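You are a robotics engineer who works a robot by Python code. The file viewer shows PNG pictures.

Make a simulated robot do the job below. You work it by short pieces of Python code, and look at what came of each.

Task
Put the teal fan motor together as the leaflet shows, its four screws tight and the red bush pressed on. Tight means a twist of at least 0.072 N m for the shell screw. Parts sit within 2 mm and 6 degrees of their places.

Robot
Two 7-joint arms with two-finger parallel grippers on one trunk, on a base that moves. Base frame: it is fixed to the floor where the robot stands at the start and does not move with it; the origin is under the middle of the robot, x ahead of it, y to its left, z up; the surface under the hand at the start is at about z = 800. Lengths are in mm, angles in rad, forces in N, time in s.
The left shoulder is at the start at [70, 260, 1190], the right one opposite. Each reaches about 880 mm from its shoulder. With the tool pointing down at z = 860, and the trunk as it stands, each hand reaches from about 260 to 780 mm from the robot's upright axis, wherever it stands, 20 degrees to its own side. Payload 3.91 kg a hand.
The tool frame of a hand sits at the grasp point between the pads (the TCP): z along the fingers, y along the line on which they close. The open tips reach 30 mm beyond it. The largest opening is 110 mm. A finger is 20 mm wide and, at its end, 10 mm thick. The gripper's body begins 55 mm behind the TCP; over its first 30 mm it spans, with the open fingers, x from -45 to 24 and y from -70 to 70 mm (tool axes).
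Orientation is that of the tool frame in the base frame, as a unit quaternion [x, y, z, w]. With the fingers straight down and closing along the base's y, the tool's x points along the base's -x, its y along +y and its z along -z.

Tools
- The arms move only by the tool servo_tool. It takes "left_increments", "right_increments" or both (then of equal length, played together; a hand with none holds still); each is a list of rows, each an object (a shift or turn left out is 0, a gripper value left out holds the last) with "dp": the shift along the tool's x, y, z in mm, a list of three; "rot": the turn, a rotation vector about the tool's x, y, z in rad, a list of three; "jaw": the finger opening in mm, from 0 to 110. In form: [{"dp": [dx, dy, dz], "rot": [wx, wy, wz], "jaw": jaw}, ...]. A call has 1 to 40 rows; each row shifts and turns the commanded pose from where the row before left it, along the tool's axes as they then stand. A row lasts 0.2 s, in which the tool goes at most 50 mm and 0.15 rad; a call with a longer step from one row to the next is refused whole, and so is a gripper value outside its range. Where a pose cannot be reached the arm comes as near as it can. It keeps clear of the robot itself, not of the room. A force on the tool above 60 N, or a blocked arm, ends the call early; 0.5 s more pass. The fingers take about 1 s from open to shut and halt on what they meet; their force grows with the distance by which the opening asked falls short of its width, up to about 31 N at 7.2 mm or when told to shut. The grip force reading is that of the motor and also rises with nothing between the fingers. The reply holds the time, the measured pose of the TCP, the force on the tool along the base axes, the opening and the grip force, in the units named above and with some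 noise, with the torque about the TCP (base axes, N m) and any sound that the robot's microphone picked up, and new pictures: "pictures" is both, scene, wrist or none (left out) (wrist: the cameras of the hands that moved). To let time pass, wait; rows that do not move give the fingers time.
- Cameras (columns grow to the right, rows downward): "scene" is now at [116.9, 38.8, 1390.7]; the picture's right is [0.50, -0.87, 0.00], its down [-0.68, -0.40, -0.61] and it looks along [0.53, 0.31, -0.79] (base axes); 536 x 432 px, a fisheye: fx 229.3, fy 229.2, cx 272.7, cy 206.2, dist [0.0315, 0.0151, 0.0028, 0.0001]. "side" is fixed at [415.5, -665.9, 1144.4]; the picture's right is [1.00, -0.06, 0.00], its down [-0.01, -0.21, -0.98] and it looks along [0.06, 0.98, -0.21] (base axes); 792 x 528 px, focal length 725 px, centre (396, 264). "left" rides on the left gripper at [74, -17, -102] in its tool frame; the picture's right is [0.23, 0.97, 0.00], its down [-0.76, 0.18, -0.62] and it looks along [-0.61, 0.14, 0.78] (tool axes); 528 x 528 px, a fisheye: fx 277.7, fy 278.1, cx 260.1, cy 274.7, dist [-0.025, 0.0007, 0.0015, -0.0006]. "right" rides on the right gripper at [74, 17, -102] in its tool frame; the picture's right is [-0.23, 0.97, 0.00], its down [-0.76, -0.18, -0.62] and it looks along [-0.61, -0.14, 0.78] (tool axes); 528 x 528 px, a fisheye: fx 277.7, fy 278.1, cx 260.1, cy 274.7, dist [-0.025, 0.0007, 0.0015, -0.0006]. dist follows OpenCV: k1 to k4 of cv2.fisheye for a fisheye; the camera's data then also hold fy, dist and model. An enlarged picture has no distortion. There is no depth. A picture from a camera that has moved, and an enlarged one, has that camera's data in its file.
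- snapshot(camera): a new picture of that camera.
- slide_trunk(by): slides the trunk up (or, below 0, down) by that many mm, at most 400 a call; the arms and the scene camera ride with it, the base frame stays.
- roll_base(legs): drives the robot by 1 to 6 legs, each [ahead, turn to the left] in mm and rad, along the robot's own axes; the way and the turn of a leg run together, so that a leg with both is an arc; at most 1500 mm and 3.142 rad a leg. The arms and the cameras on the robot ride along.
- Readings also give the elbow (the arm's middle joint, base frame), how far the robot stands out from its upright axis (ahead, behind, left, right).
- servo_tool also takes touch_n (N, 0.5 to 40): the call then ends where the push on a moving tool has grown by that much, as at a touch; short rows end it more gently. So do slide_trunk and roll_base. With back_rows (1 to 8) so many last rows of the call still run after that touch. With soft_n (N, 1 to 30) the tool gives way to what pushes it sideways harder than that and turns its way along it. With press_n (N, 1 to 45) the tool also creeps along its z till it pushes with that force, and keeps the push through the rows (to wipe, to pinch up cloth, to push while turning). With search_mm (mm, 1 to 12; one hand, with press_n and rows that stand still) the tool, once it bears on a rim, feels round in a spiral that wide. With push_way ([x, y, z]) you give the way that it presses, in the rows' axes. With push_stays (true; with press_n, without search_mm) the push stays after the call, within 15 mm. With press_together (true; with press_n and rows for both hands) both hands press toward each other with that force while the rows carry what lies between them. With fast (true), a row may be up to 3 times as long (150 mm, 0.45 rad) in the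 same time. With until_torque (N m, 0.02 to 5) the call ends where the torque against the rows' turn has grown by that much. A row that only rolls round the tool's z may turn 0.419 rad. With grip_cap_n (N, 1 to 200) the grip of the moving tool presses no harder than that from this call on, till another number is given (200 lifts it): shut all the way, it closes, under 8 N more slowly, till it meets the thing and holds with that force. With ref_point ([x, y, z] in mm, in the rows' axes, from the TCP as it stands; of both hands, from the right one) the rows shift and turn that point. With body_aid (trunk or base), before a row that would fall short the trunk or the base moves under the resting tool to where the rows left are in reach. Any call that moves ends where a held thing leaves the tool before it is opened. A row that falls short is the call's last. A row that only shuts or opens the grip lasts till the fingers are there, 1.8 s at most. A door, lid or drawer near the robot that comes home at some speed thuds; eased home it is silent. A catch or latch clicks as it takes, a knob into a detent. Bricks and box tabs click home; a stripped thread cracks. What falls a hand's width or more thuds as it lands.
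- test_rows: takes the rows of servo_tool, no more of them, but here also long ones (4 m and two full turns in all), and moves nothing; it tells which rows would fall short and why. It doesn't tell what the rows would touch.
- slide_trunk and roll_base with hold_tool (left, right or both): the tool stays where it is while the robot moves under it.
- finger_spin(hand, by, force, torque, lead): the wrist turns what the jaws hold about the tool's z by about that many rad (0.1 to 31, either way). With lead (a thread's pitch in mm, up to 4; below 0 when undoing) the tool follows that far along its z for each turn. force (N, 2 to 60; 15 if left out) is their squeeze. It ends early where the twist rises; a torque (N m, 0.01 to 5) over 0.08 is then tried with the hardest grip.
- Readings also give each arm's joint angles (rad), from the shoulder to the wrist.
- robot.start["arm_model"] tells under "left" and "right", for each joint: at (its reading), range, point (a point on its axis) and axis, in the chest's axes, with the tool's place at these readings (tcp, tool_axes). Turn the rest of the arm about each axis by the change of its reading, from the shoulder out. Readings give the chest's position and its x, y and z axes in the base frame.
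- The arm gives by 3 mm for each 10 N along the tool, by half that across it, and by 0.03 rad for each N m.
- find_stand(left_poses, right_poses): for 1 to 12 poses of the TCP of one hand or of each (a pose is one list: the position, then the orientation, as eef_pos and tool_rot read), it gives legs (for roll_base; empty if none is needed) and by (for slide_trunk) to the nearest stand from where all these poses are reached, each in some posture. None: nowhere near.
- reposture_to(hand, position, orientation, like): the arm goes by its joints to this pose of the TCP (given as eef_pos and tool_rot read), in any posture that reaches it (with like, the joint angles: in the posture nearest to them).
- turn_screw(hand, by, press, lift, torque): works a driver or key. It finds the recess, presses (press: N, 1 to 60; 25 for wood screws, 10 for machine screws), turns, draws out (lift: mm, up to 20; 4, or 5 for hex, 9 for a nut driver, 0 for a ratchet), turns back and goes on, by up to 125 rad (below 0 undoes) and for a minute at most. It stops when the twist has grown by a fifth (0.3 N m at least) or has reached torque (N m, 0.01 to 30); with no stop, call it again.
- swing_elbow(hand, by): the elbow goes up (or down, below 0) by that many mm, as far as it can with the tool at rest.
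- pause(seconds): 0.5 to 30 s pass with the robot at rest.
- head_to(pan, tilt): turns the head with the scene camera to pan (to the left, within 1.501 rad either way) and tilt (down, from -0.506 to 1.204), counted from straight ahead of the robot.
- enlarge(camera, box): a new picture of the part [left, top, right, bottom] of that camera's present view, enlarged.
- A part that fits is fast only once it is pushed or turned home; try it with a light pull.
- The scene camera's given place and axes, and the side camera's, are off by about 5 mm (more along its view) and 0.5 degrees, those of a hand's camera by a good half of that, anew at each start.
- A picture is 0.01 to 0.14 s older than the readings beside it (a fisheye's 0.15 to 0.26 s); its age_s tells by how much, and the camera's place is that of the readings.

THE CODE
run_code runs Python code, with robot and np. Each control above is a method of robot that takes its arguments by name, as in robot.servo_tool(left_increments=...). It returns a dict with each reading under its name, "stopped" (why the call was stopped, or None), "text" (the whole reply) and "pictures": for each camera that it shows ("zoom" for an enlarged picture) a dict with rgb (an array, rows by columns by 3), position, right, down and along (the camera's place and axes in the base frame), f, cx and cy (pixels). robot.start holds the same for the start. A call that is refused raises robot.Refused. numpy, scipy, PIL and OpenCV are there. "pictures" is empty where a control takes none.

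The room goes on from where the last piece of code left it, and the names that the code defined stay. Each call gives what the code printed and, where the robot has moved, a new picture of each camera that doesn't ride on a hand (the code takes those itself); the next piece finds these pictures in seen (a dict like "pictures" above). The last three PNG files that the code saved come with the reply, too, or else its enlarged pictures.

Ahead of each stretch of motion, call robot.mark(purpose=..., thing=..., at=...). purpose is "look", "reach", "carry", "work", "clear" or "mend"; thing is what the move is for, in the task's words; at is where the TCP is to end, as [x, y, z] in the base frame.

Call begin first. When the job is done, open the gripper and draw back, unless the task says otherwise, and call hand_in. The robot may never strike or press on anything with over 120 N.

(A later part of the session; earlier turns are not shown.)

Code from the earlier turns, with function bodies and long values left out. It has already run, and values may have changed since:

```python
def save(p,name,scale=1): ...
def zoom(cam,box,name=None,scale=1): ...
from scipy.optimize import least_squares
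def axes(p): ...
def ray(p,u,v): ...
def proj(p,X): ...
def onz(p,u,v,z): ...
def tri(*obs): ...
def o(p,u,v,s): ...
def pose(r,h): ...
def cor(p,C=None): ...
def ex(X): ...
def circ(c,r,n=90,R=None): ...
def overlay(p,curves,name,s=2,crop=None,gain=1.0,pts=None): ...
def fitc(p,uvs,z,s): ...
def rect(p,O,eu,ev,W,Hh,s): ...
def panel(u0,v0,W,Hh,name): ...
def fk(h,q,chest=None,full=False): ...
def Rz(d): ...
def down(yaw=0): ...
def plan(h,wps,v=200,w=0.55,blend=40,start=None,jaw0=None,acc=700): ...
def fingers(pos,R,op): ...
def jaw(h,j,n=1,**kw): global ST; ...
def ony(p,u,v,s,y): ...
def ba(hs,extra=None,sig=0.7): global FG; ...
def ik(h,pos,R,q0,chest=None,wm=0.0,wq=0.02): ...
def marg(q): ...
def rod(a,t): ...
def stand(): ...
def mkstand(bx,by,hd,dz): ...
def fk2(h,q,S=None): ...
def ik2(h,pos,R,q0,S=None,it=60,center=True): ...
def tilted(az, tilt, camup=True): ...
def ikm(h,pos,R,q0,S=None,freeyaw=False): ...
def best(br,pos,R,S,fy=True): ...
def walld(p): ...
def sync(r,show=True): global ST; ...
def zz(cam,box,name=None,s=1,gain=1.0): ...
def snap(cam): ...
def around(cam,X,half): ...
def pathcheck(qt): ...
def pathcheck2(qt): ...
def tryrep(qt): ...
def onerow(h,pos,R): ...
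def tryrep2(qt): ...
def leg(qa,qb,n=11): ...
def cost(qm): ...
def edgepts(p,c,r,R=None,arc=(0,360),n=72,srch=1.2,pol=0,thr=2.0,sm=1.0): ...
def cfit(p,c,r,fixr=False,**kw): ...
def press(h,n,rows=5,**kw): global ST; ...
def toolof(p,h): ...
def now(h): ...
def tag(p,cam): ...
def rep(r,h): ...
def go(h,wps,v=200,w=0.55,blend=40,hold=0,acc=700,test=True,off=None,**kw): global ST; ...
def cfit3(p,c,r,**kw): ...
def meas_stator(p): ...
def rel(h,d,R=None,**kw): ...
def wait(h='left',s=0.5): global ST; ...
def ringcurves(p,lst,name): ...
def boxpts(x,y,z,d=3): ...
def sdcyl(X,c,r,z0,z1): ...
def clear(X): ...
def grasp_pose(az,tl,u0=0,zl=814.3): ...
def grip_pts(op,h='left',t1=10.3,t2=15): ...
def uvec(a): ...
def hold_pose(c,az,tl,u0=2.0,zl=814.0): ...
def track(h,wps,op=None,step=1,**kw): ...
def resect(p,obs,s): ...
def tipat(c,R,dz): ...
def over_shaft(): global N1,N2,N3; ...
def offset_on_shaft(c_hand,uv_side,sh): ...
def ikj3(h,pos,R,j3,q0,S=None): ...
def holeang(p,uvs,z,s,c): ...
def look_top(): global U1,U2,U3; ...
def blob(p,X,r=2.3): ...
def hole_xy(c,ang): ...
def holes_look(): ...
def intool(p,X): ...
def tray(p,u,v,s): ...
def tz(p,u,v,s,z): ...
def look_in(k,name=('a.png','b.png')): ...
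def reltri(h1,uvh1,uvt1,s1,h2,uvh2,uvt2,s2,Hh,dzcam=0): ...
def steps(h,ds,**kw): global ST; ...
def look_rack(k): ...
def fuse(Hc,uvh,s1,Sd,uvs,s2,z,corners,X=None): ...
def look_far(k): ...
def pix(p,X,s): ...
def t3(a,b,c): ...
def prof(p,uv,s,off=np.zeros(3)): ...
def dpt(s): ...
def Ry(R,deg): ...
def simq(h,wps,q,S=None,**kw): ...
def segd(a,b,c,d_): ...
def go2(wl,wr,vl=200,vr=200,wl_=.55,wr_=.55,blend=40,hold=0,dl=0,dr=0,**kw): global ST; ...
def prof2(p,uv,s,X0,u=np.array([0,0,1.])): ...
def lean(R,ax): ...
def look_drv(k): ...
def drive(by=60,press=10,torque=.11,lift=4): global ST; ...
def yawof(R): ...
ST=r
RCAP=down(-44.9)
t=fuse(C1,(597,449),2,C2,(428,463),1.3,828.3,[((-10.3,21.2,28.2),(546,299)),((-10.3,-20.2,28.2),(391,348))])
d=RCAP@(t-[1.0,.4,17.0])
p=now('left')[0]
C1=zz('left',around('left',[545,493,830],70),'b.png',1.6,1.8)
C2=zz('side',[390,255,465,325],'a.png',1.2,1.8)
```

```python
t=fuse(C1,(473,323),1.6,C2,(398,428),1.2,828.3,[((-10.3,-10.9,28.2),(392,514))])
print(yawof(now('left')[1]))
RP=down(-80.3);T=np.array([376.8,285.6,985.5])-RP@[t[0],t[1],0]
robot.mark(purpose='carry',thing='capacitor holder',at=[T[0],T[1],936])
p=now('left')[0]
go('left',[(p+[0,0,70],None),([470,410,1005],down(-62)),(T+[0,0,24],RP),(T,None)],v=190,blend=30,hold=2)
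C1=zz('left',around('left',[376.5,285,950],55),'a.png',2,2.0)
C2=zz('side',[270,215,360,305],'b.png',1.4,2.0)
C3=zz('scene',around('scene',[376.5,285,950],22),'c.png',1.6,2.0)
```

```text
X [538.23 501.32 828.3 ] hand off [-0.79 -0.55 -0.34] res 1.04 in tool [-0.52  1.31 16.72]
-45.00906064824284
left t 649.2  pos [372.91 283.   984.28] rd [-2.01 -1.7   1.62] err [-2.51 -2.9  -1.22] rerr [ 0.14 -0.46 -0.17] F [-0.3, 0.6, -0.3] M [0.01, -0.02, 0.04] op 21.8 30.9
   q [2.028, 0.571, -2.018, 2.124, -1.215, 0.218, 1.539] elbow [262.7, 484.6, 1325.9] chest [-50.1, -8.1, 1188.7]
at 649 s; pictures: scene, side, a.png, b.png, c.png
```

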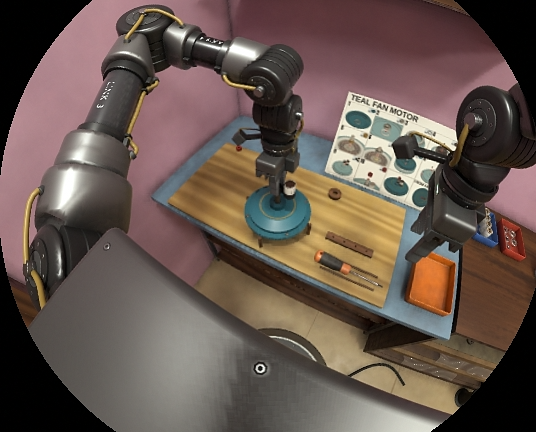

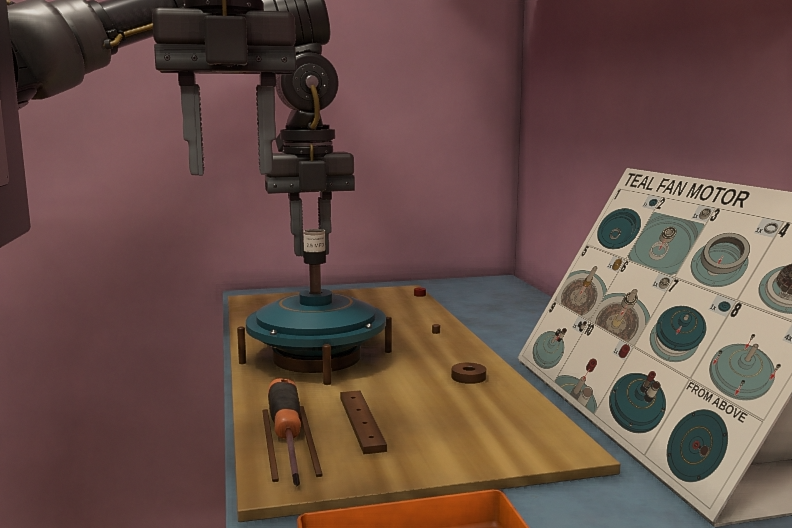

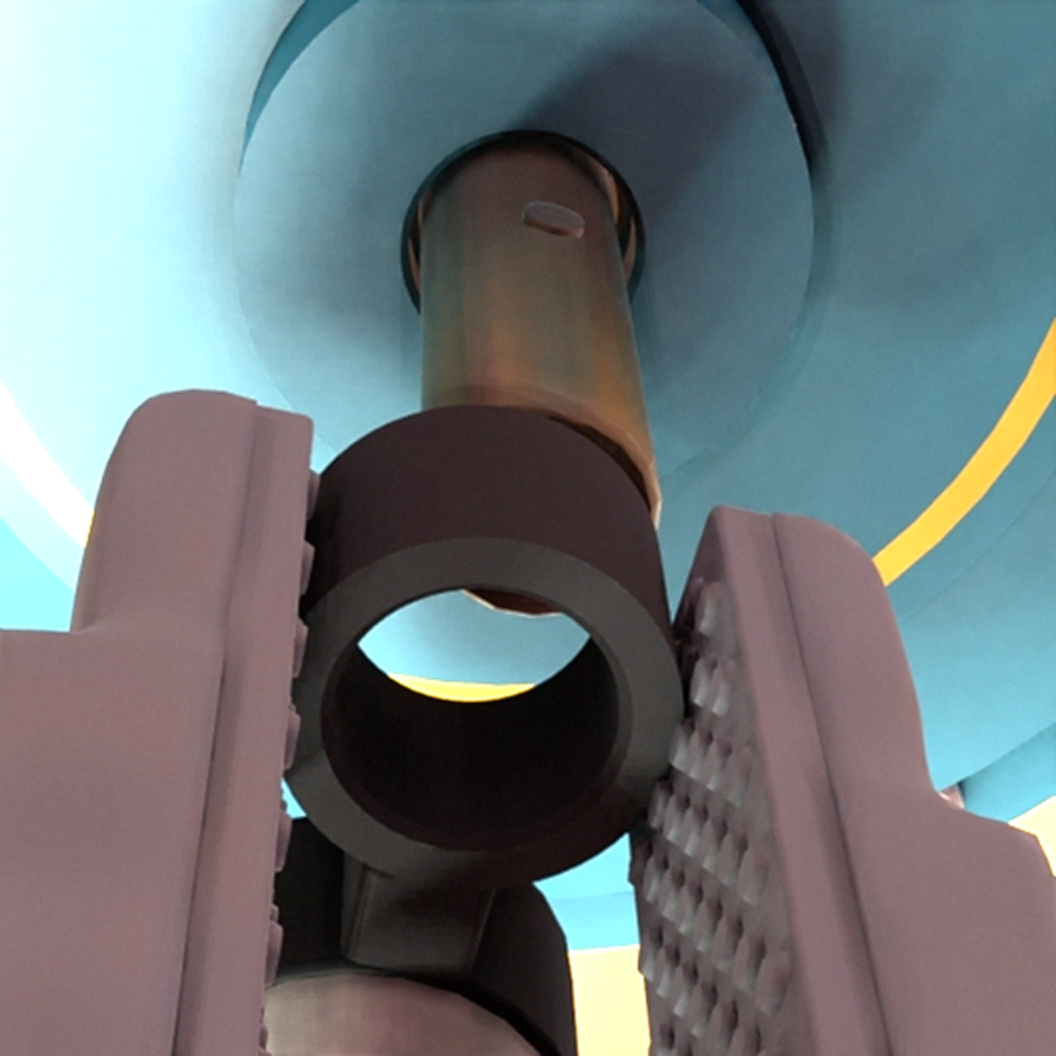

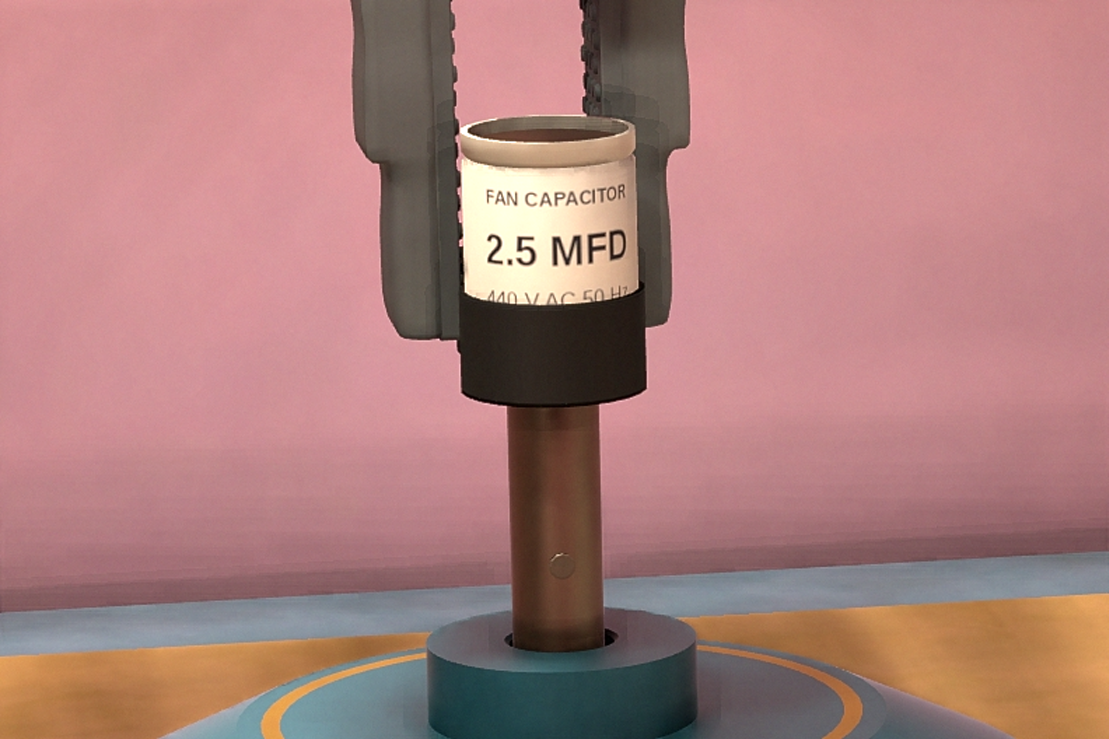

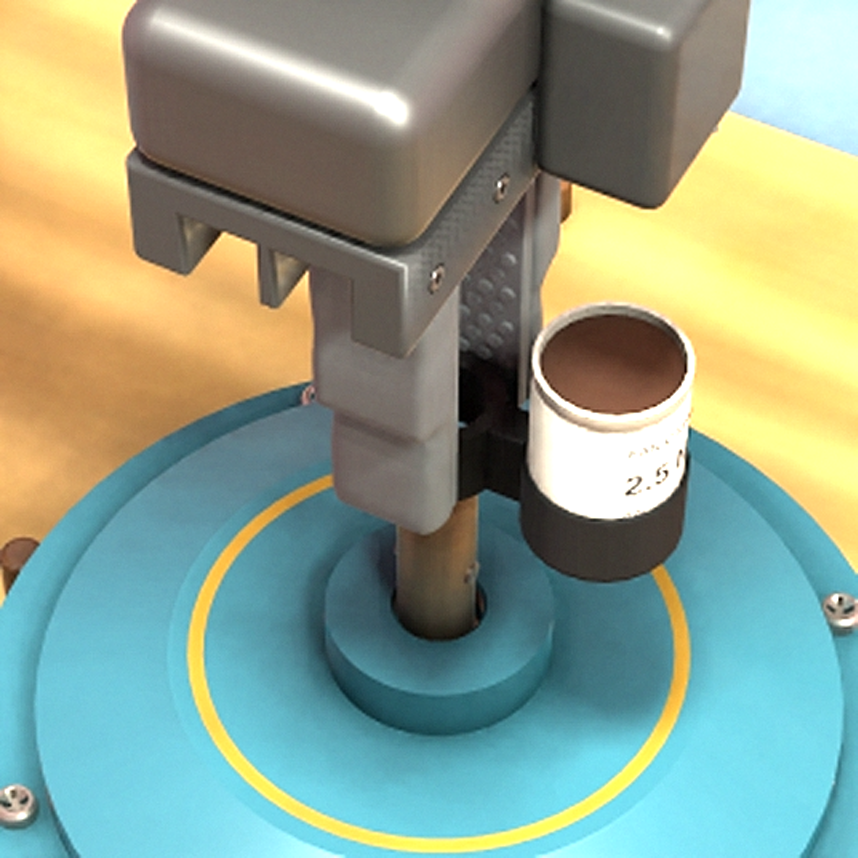

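```python
p,R=C1['tool']
hub=cfit(C1,[376.5,285,903],22);print(hub)
hole=cfit(C1,hub[0],9.2);print(hole)
ring=cfit(C1,p+R@[-.5,1.0,16.7],11.5);print(ring,intool(C1,ring[0]))
print('shaft x by side',(ony(C2,507,420,1.4,284.6)+ony(C2,599,420,1.4,284.6))/2,(ony(C2,513,640,1.4,284.6)+ony(C2,604,640,1.4,284.6))/2)
print('fingers by side',(ony(C2,380,250,1.4,283)+ony(C2,668,245,1.4,283))/2, ony(C2,460,338,1.4,(p+R@[-10.3,-10.9,28.2])[1]),p+R@[-10.3,-10.9,28.2])
print('can',(ony(C2,461,380,1.4,252)+ony(C2,647,378,1.4,252))/2,ony(C2,554,405,1.4,238))
top=np.r_[hub[0][:2],946.3]
overlay(C1,[circ(top,7.5),circ(hub[0],22),circ(ring[0],11.5),circ(ring[0]-[0,0,16],7.8)],'a.png',2,gain=2)
```

```text
(array([376.56, 284.16, 903.  ]), 21.97, 24, 0.6)
(array([377.4 , 284.41, 903.  ]), 9.25, 49, 0.28)
(array([373.52, 283.11, 967.59]), 11.55, 62, 0.03) [-0.01  0.49 16.7 ]
shaft x by side [375.51 284.6  939.61] [375.53 284.6  902.67]
fingers by side [371.64 283.   968.51] [361.63 271.1  956.15] [364.09 271.1  955.98]
can [377.25 252.   953.19] [377.74 238.   951.99]
at 649 s; pictures: a.png
```

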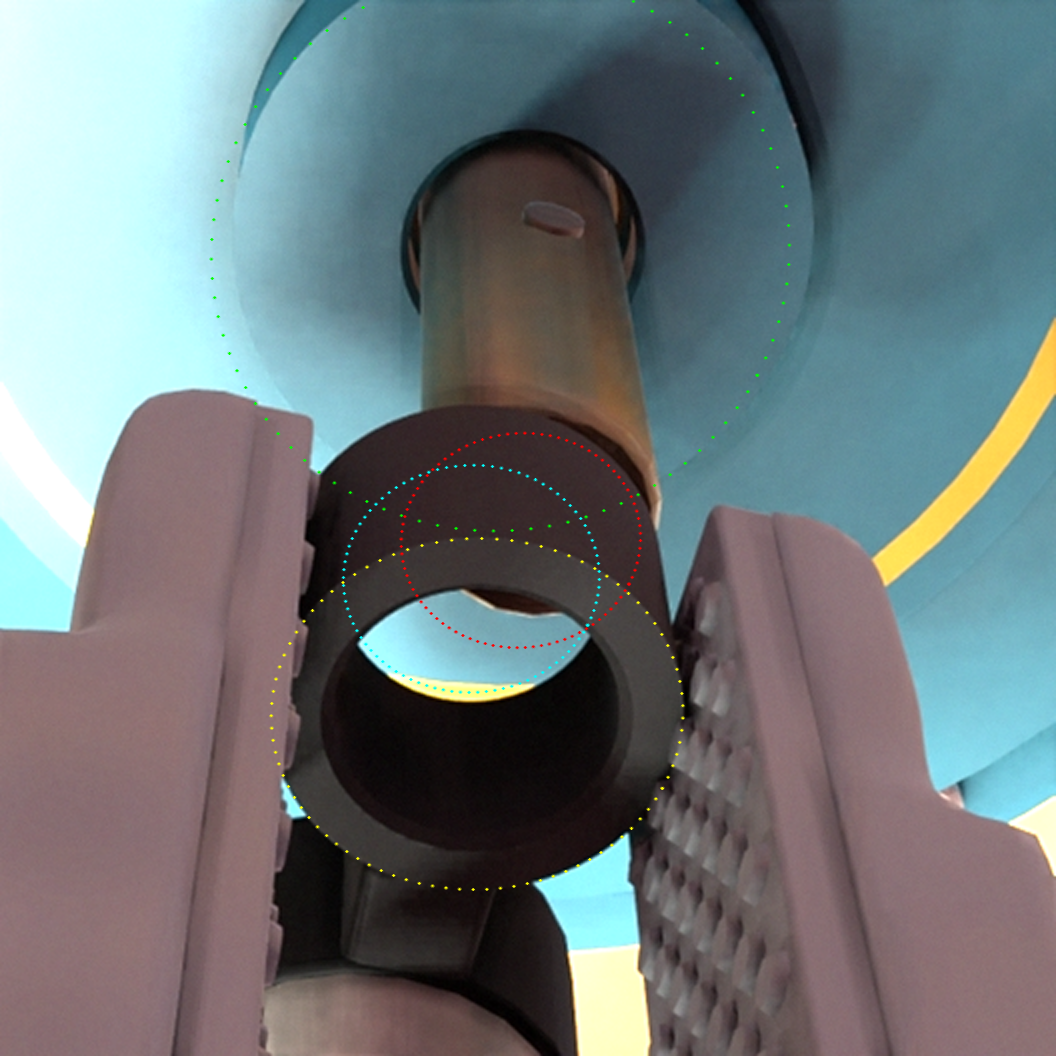

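```python
E=np.array([onz(*o(cor(C1),*uv,2),946.3) for uv in [(659,480),(661,505),(657,528),(555,614),(528,616),(495,608),(464,592)]])
s_=least_squares(lambda x:np.hypot(*(E[:,:2]-x).T)-7.35,[377,285]);print(s_.x,s_.fun)
print(onz(*o(cor(C1),523,250,2),903))
d=np.r_[s_.x-ring[0][:2],0];print(d)
assert np.hypot(*d[:2])<6
rel('left',d+[-.3,0,-2.2],v=40,hold=2)
C1=zz('left',around('left',[376.5,285,950],55),'a.png',2,2.0)
C2=zz('side',[270,215,360,305],'b.png',1.4,2.0)
```

```text
[376.97 286.64] [ 0.11  0.02 -0.07 -0.06  0.05  0.    0.06]
[377.52 286.33 903.  ]
[3.44 3.54 0.  ]
left t 649.9  pos [375.21 286.67 982.67] rd [-0.51 -0.27  0.03] err [-0.85  0.13  0.59] rerr [ 0.2  -0.39 -0.07] F [-0.1, -0.2, -0.5] M [0.0, 0.03, 0.01] op 21.8 31.6
   q [2.021, 0.576, -2.023, 2.108, -1.215, 0.216, 1.518] elbow [263.1, 483.2, 1322.6] chest [-49.9, -7.7, 1188.7]
at 650 s; pictures: scene, side, a.png, b.png
```

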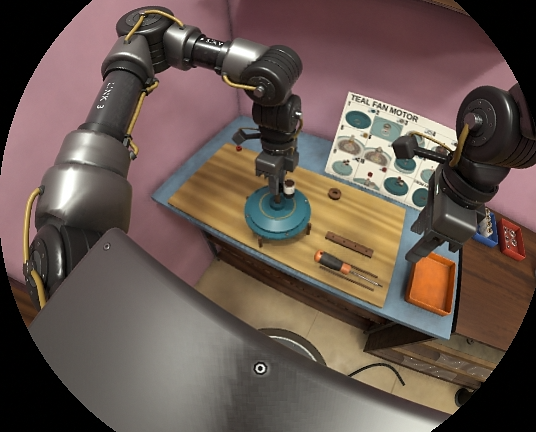

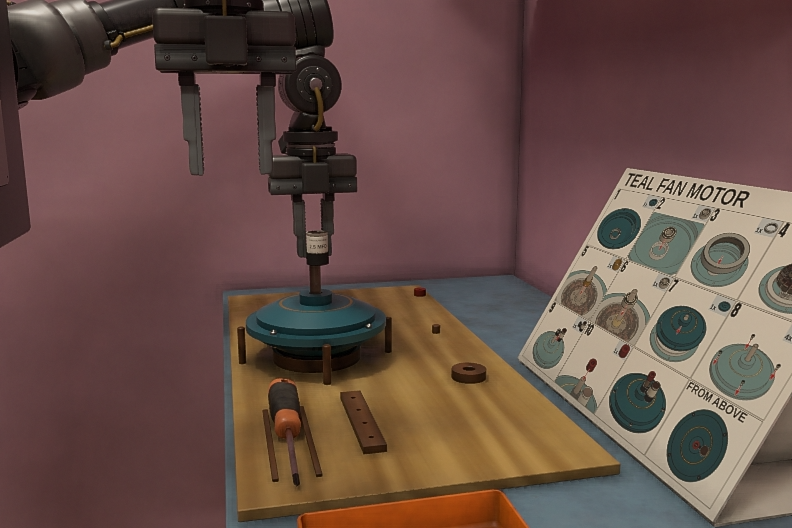

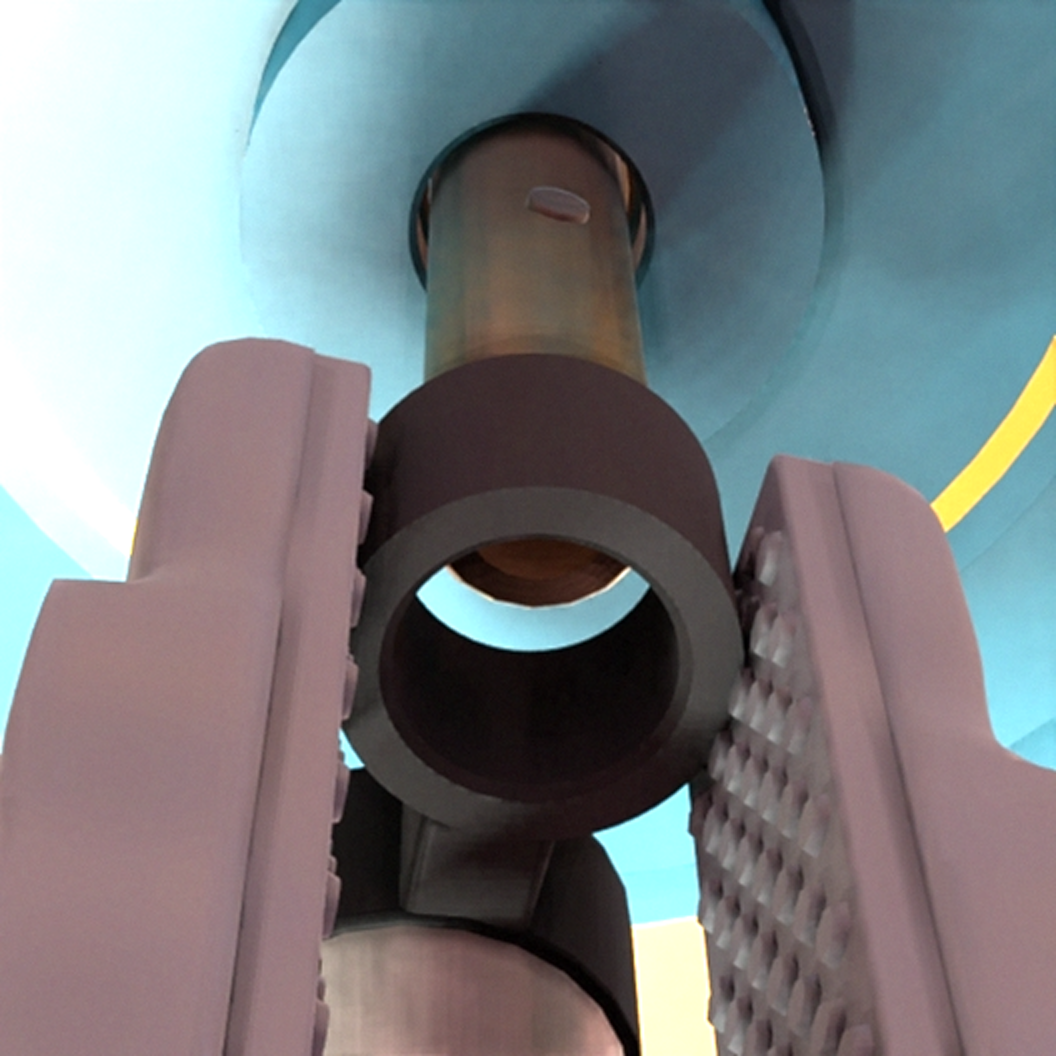

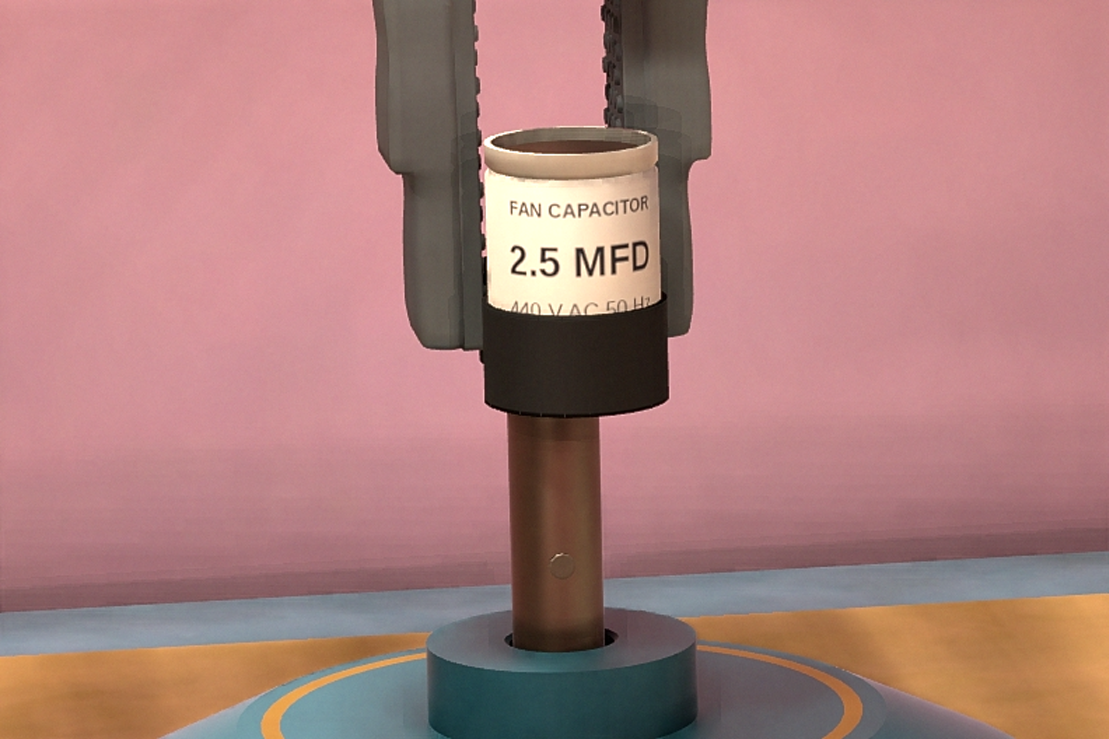

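```python
steps('left',[[.3,0,-1.5]]+[[0,0,-2]]*3+[[0,0,-5]]*7+[[0,0,-2]]*2+[[0,0,-1.5]]*3,touch_n=5)
wait()
C1=zz('left',around('left',[376.5,285,920],55),'a.png',1.6,2.0)
C2=zz('side',[270,235,360,325],'b.png',1.4,2.0)
```

```text
left t 651.3 STOP pos [377.18 288.29 979.5 ] rd [-0.08 -0.99  0.1 ] err [ 1.67  1.63 47.84] rerr [ 0.1  -0.43 -0.07] F [0.6, -0.4, 1.6] M [-0.01, -0.01, 0.04] op 21.8 31.1
   q [2.014, 0.578, -2.025, 2.1, -1.215, 0.209, 1.508] elbow [264.2, 483.6, 1315.4] chest [-50.1, -8.1, 1188.7]
   >> stopped in row 4 (left hand): the force on the tool changed by as much as was asked; the commanded pose now lies on the row's line, as far along as the tool got
left t 651.8  pos [377.08 288.7  979.6 ] rd [-0.18 -1.    0.  ] err [ 1.57  2.04 47.93] rerr [ 0.1  -0.42 -0.06] F [0.8, -0.8, 0.6] M [-0.01, 0.01, -0.01] op 21.8 30.7
   q [2.014, 0.579, -2.025, 2.1, -1.215, 0.209, 1.508] elbow [264.2, 483.6, 1315.4] chest [-50.1, -8.0, 1188.7]
at 652 s; pictures: scene, side, a.png, b.png
```

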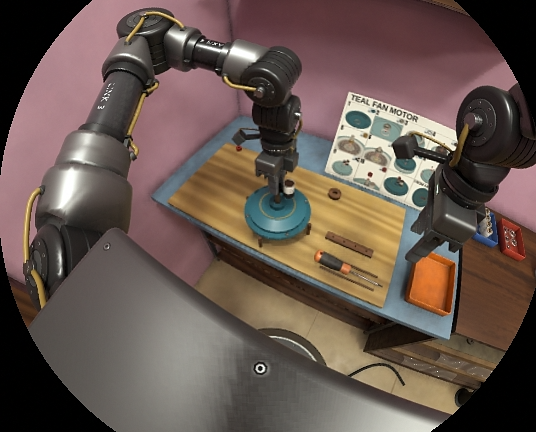

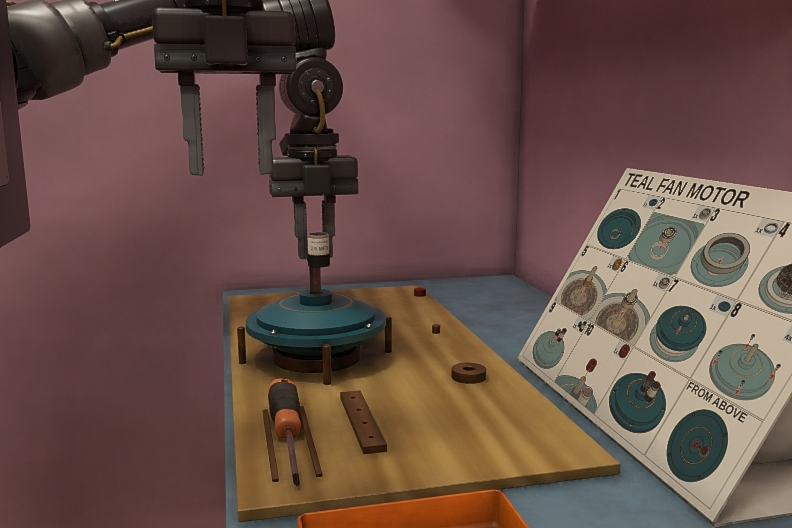

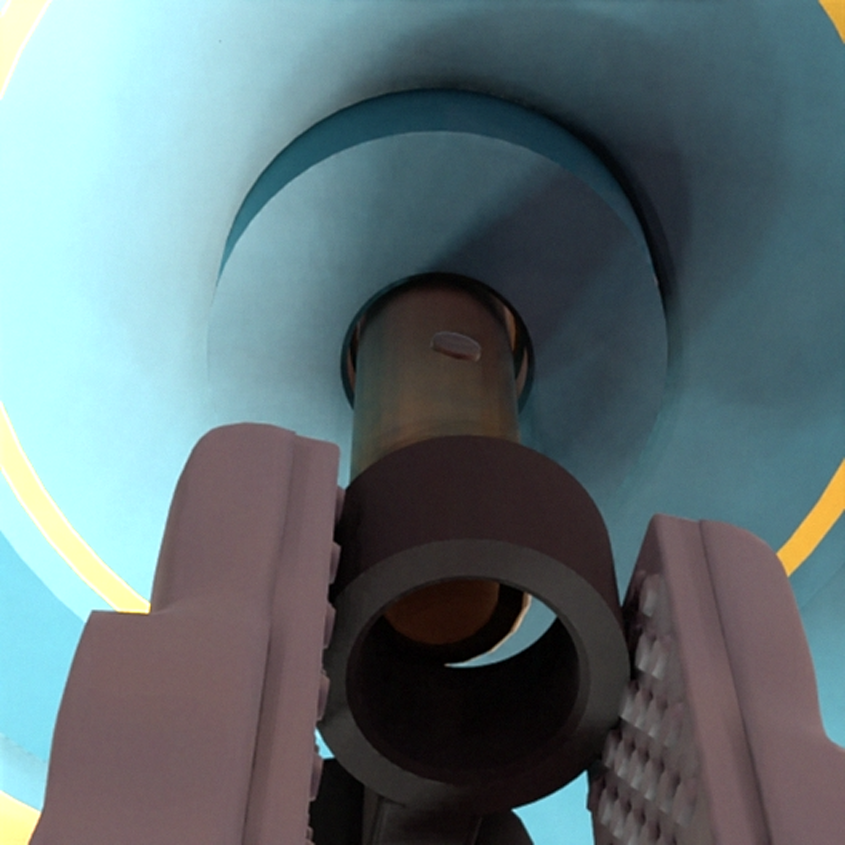

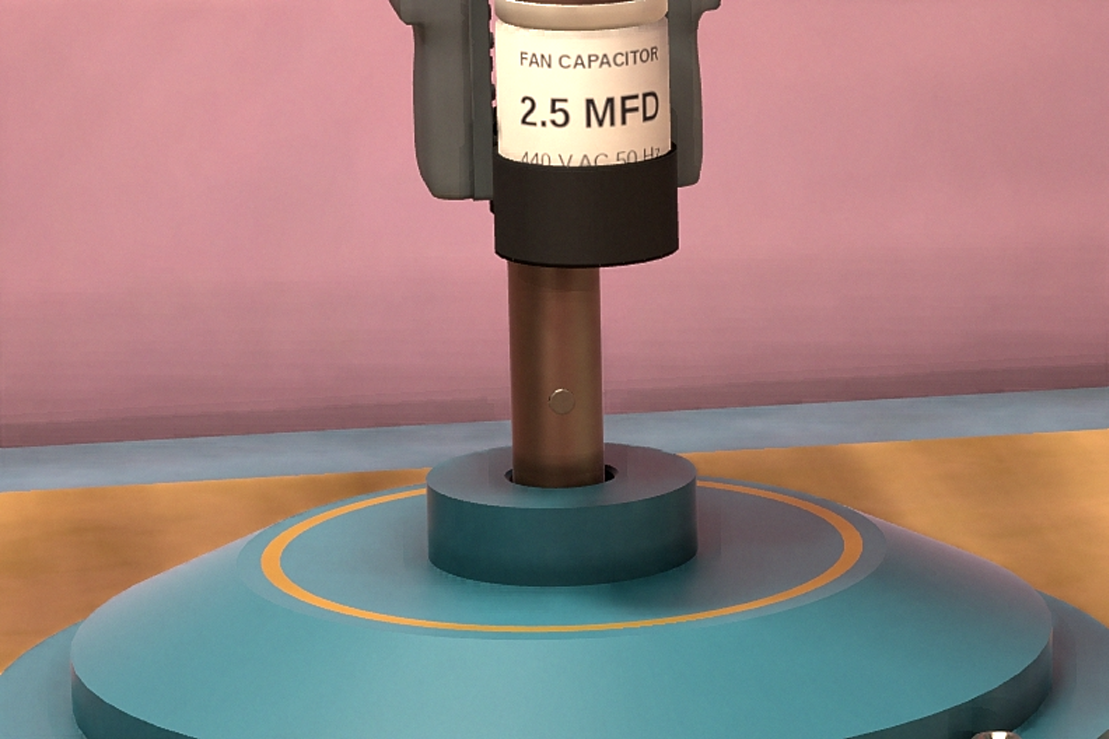

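```python
def shaft_off(uvs,s,rt,r=7.35):
    p,R=C1['tool'];E=np.array([onz(*o(cor(C1),*uv,s),946.3) for uv in uvs])
    s_=least_squares(lambda x:np.hypot(*(E[:,:2]-x).T)-r,[377,286]);d=np.r_[s_.x-(p+R@rt)[:2],0];print(s_.x,s_.fun.round(2),d);return d
RT=np.array([0,.5,32.7])
d=shaft_off([(531,597),(527,612),(516,631),(497,648),(470,661),(448,665)],1.6,RT)
print('side',(ony(C2,414,100,1.4,286)+ony(C2,702,100,1.4,286))/2)
assert np.hypot(*d[:2])<3.5
robot.mark(purpose='mend',thing='capacitor holder',at=[375.6,286.5,980])
steps('left',[d*.4+[0,0,.8],d*.6,[0,0,0],[0,0,0]])
C1=zz('left',around('left',[376.5,285,950],55),'a.png',2,2.0)
C2=zz('side',[270,235,360,325],'b.png',1.4,2.0)
```

```text
[376.54 286.78] [-0.04  0.01  0.04  0.01  0.   -0.03] [-1.27 -2.07  0.  ]
side [376.91 286.   965.1 ]
left t 652.6  pos [376.86 286.11 980.65] rd [-0.66  0.69  0.75] err [ 1.05 -0.52  0.26] rerr [ 0.24 -0.46 -0.13] F [-0.2, 0.1, -0.9] M [0.03, -0.01, 0.0] op 21.8 31.3
   q [2.014, 0.576, -2.023, 2.103, -1.215, 0.209, 1.515] elbow [262.8, 486.0, 1319.7] chest [-50.0, -7.9, 1188.7]
at 653 s; pictures: scene, side, a.png, b.png
```

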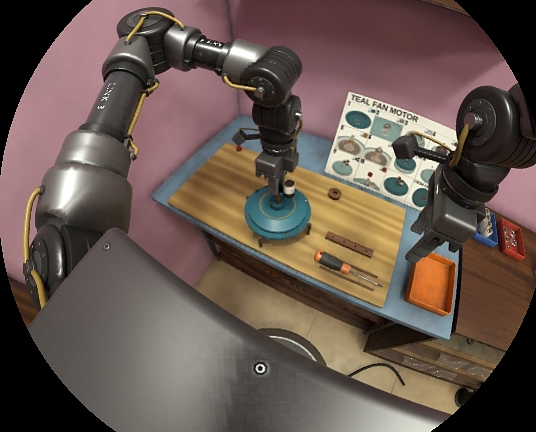

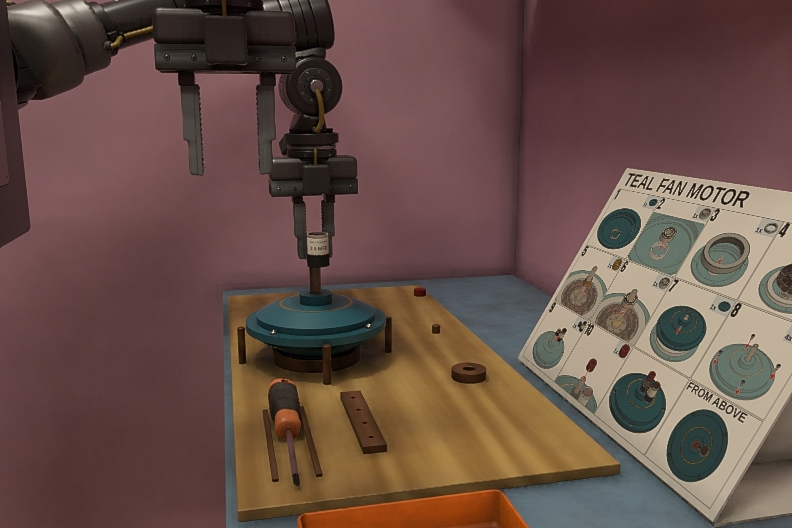

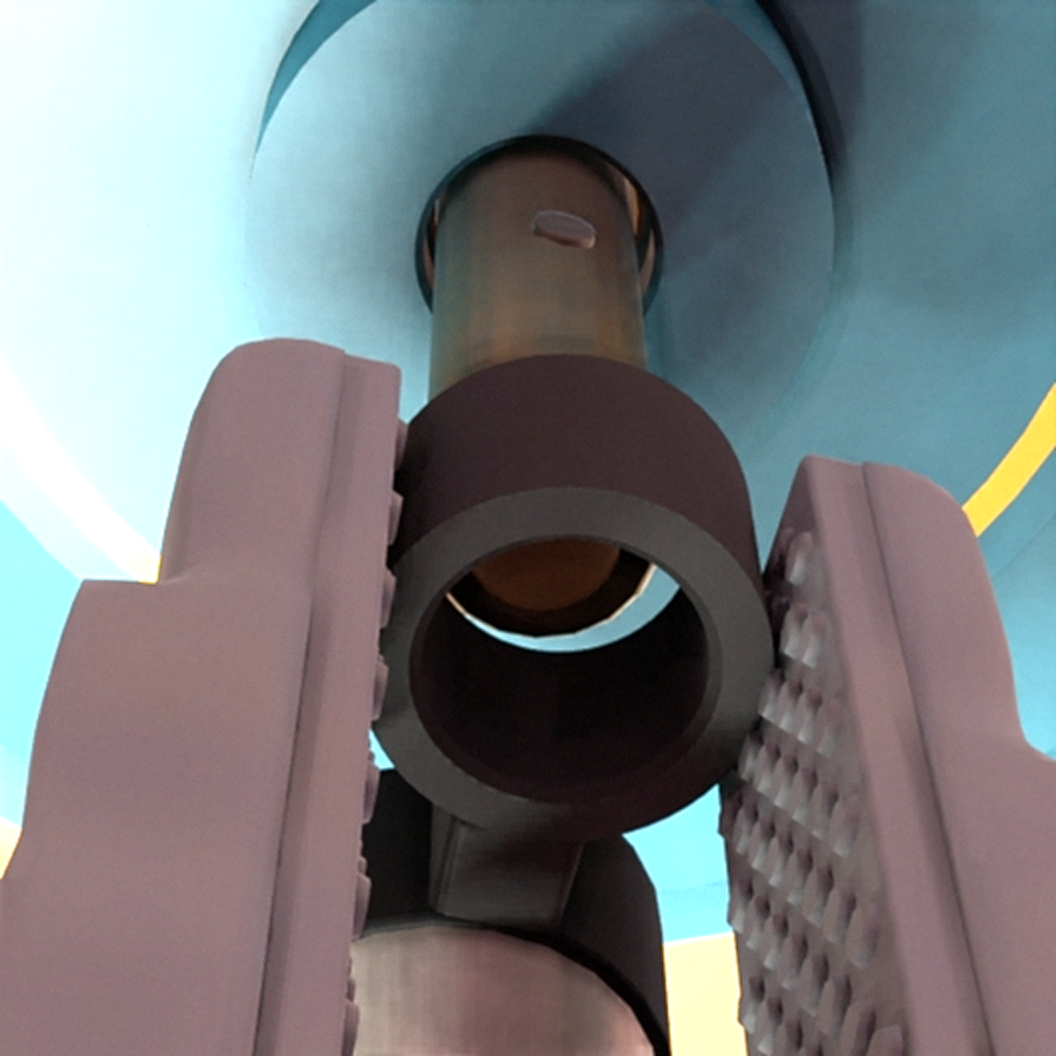

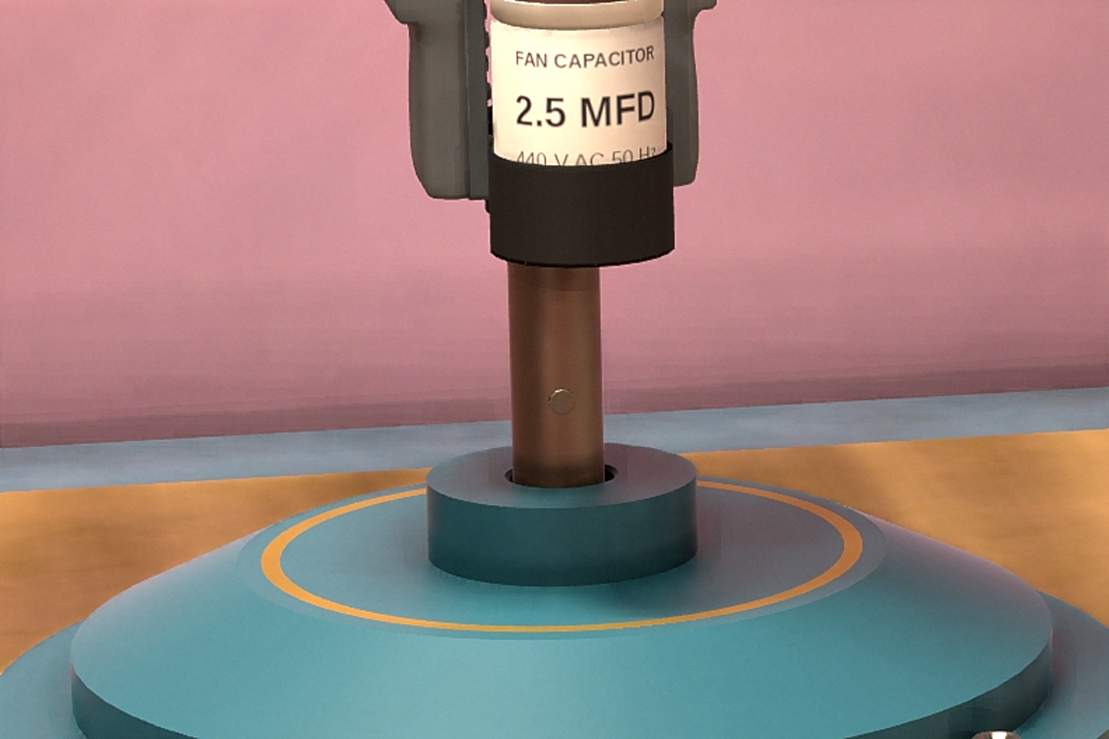

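```python
d=shaft_off([(655,566),(643,593),(615,617),(577,633),(535,638),(497,630),(466,614),(447,594)],2,RT)
assert np.hypot(*d[:2])<1.8
robot.mark(purpose='carry',thing='capacitor holder',at=[375.8,286,936])
steps('left',[d*.9]+[[0,0,-1.5]]*3+[[0,0,-5]]*7+[[0,0,-2]]*2+[[0,0,-1.5]]*3,touch_n=5)
wait()
C1=zz('left',around('left',[376.5,285,920],55),'a.png',1.6,2.0)
C2=zz('side',[270,235,360,325],'b.png',1.4,2.0)
```

```text
[377.05 284.87] [-0.1   0.1   0.02 -0.05  0.01 -0.    0.04 -0.05] [-0.57 -1.46  0.  ]
left t 656.3 STOP pos [377.42 285.3  934.94] rd [-1.32 -0.2   0.96] err [1.07 0.5  2.29] rerr [ 0.1  -0.5  -0.06] F [-0.1, -0.2, -0.1] M [-0.01, 0.0, 0.0] op 21.8 31.5
   q [1.913, 0.567, -2.046, 2.087, -1.185, 0.105, 1.504] elbow [277.7, 482.2, 1284.7] chest [-50.2, -7.9, 1188.7]
   >> stopped in row 16 (left hand): the force on the tool changed by as much as was asked; the commanded pose now lies on the row's line, as far along as the tool got
left t 656.9  pos [377.37 285.21 934.92] rd [-1.27 -0.11  0.98] err [1.02 0.41 2.27] rerr [ 0.11 -0.48 -0.07] F [0.7, -0.6, 0.5] M [0.03, 0.01, 0.0] op 21.8 30.6
   q [1.911, 0.567, -2.046, 2.087, -1.185, 0.105, 1.504] elbow [277.7, 482.2, 1284.7] chest [-50.1, -7.9, 1188.7]
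at 657 s; pictures: scene, side, a.png, b.png
```

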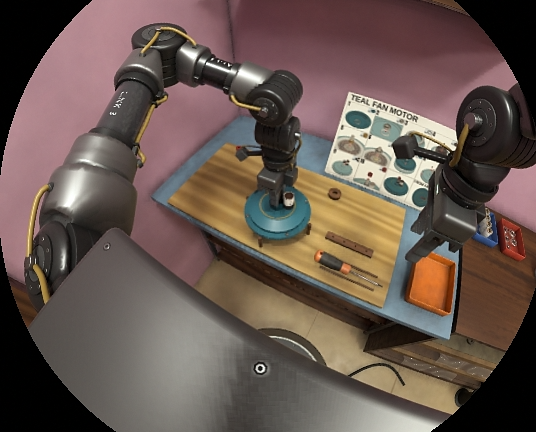

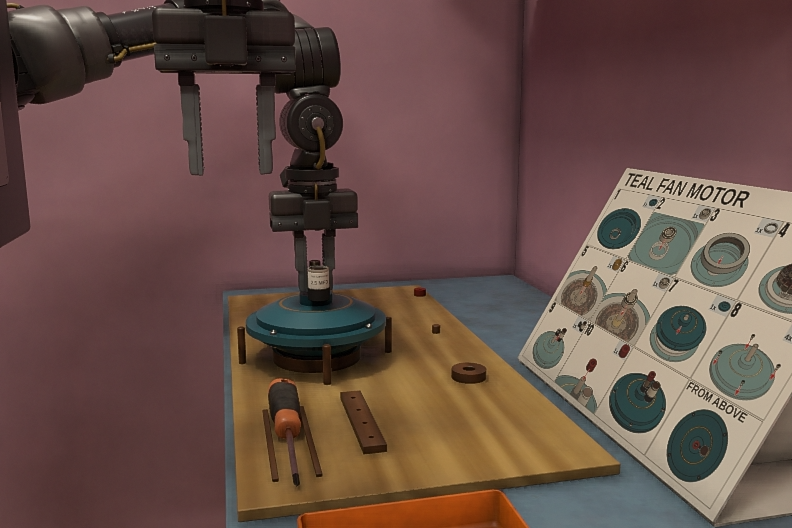

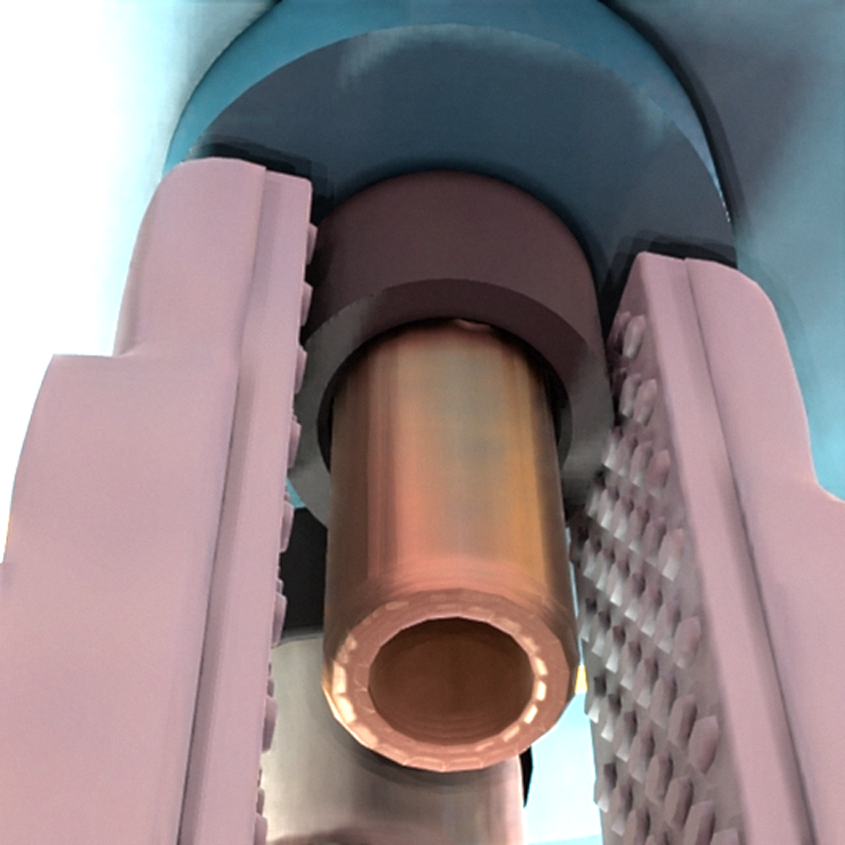

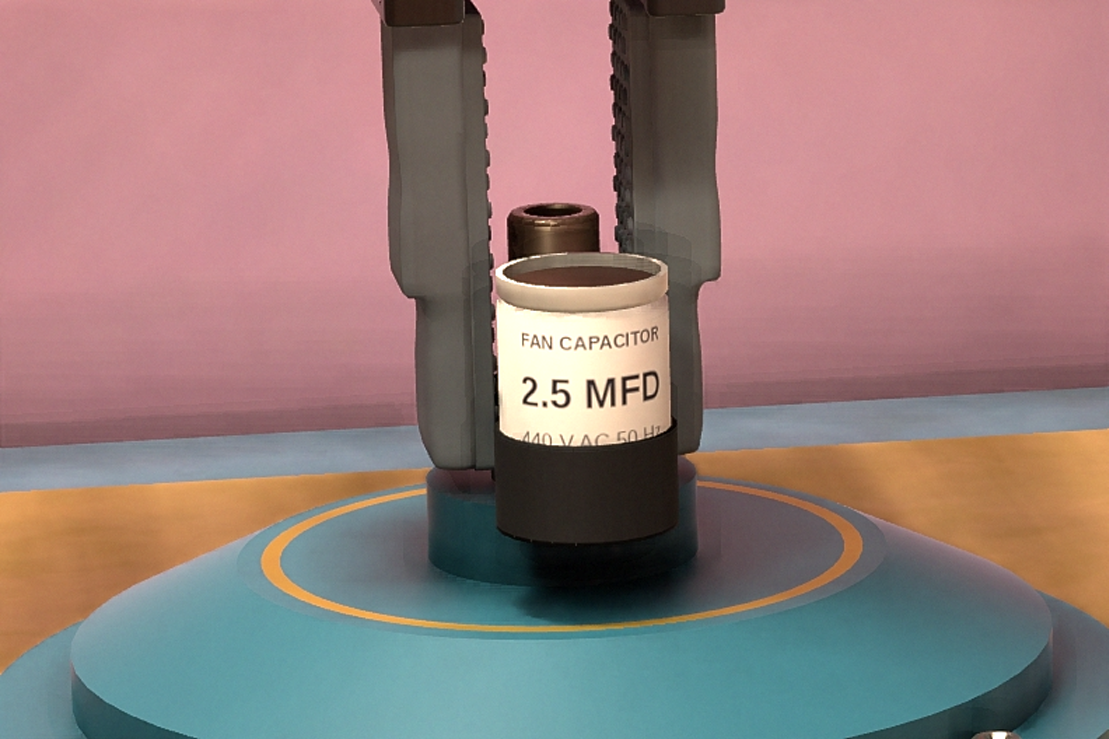

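```python
cx=(ony(C2,497,500,1.4,253.2)+ony(C2,679,500,1.4,253.2))/2;print(cx,np.degrees(np.arctan2(-31.6,cx[0]-375.52)),ony(C2,588,544,1.4,239.2),ony(C2,562,508,1.4,262.6))
robot.mark(purpose='work',thing='capacitor holder',at=[376,285,935])
r=press('left',14,rows=6)
C2=zz('side',[270,235,360,325],'b.png',1.4,2.0)
C3=zz('scene',around('scene',[376.5,285,915],22),'c.png',1.5,2.0)
```

```text
[381.47 253.2  906.56] -79.33766487042483 [381.83 239.2  903.06] [376.91 262.6  902.89]
left t 658.4  pos [377.38 285.24 934.93] rd [-1.28 -0.14  0.97] err [1.03 0.44 2.28] rerr [ 0.13 -0.54 -0.07] F [0.0, 1.5, 12.9] M [-0.01, 0.09, -0.01] op 21.8 31.8
   q [1.909, 0.567, -2.044, 2.082, -1.187, 0.105, 1.501] elbow [275.2, 479.8, 1286.4] chest [-50.1, -7.4, 1189.1]
at 658 s; pictures: scene, side, b.png, c.png
```

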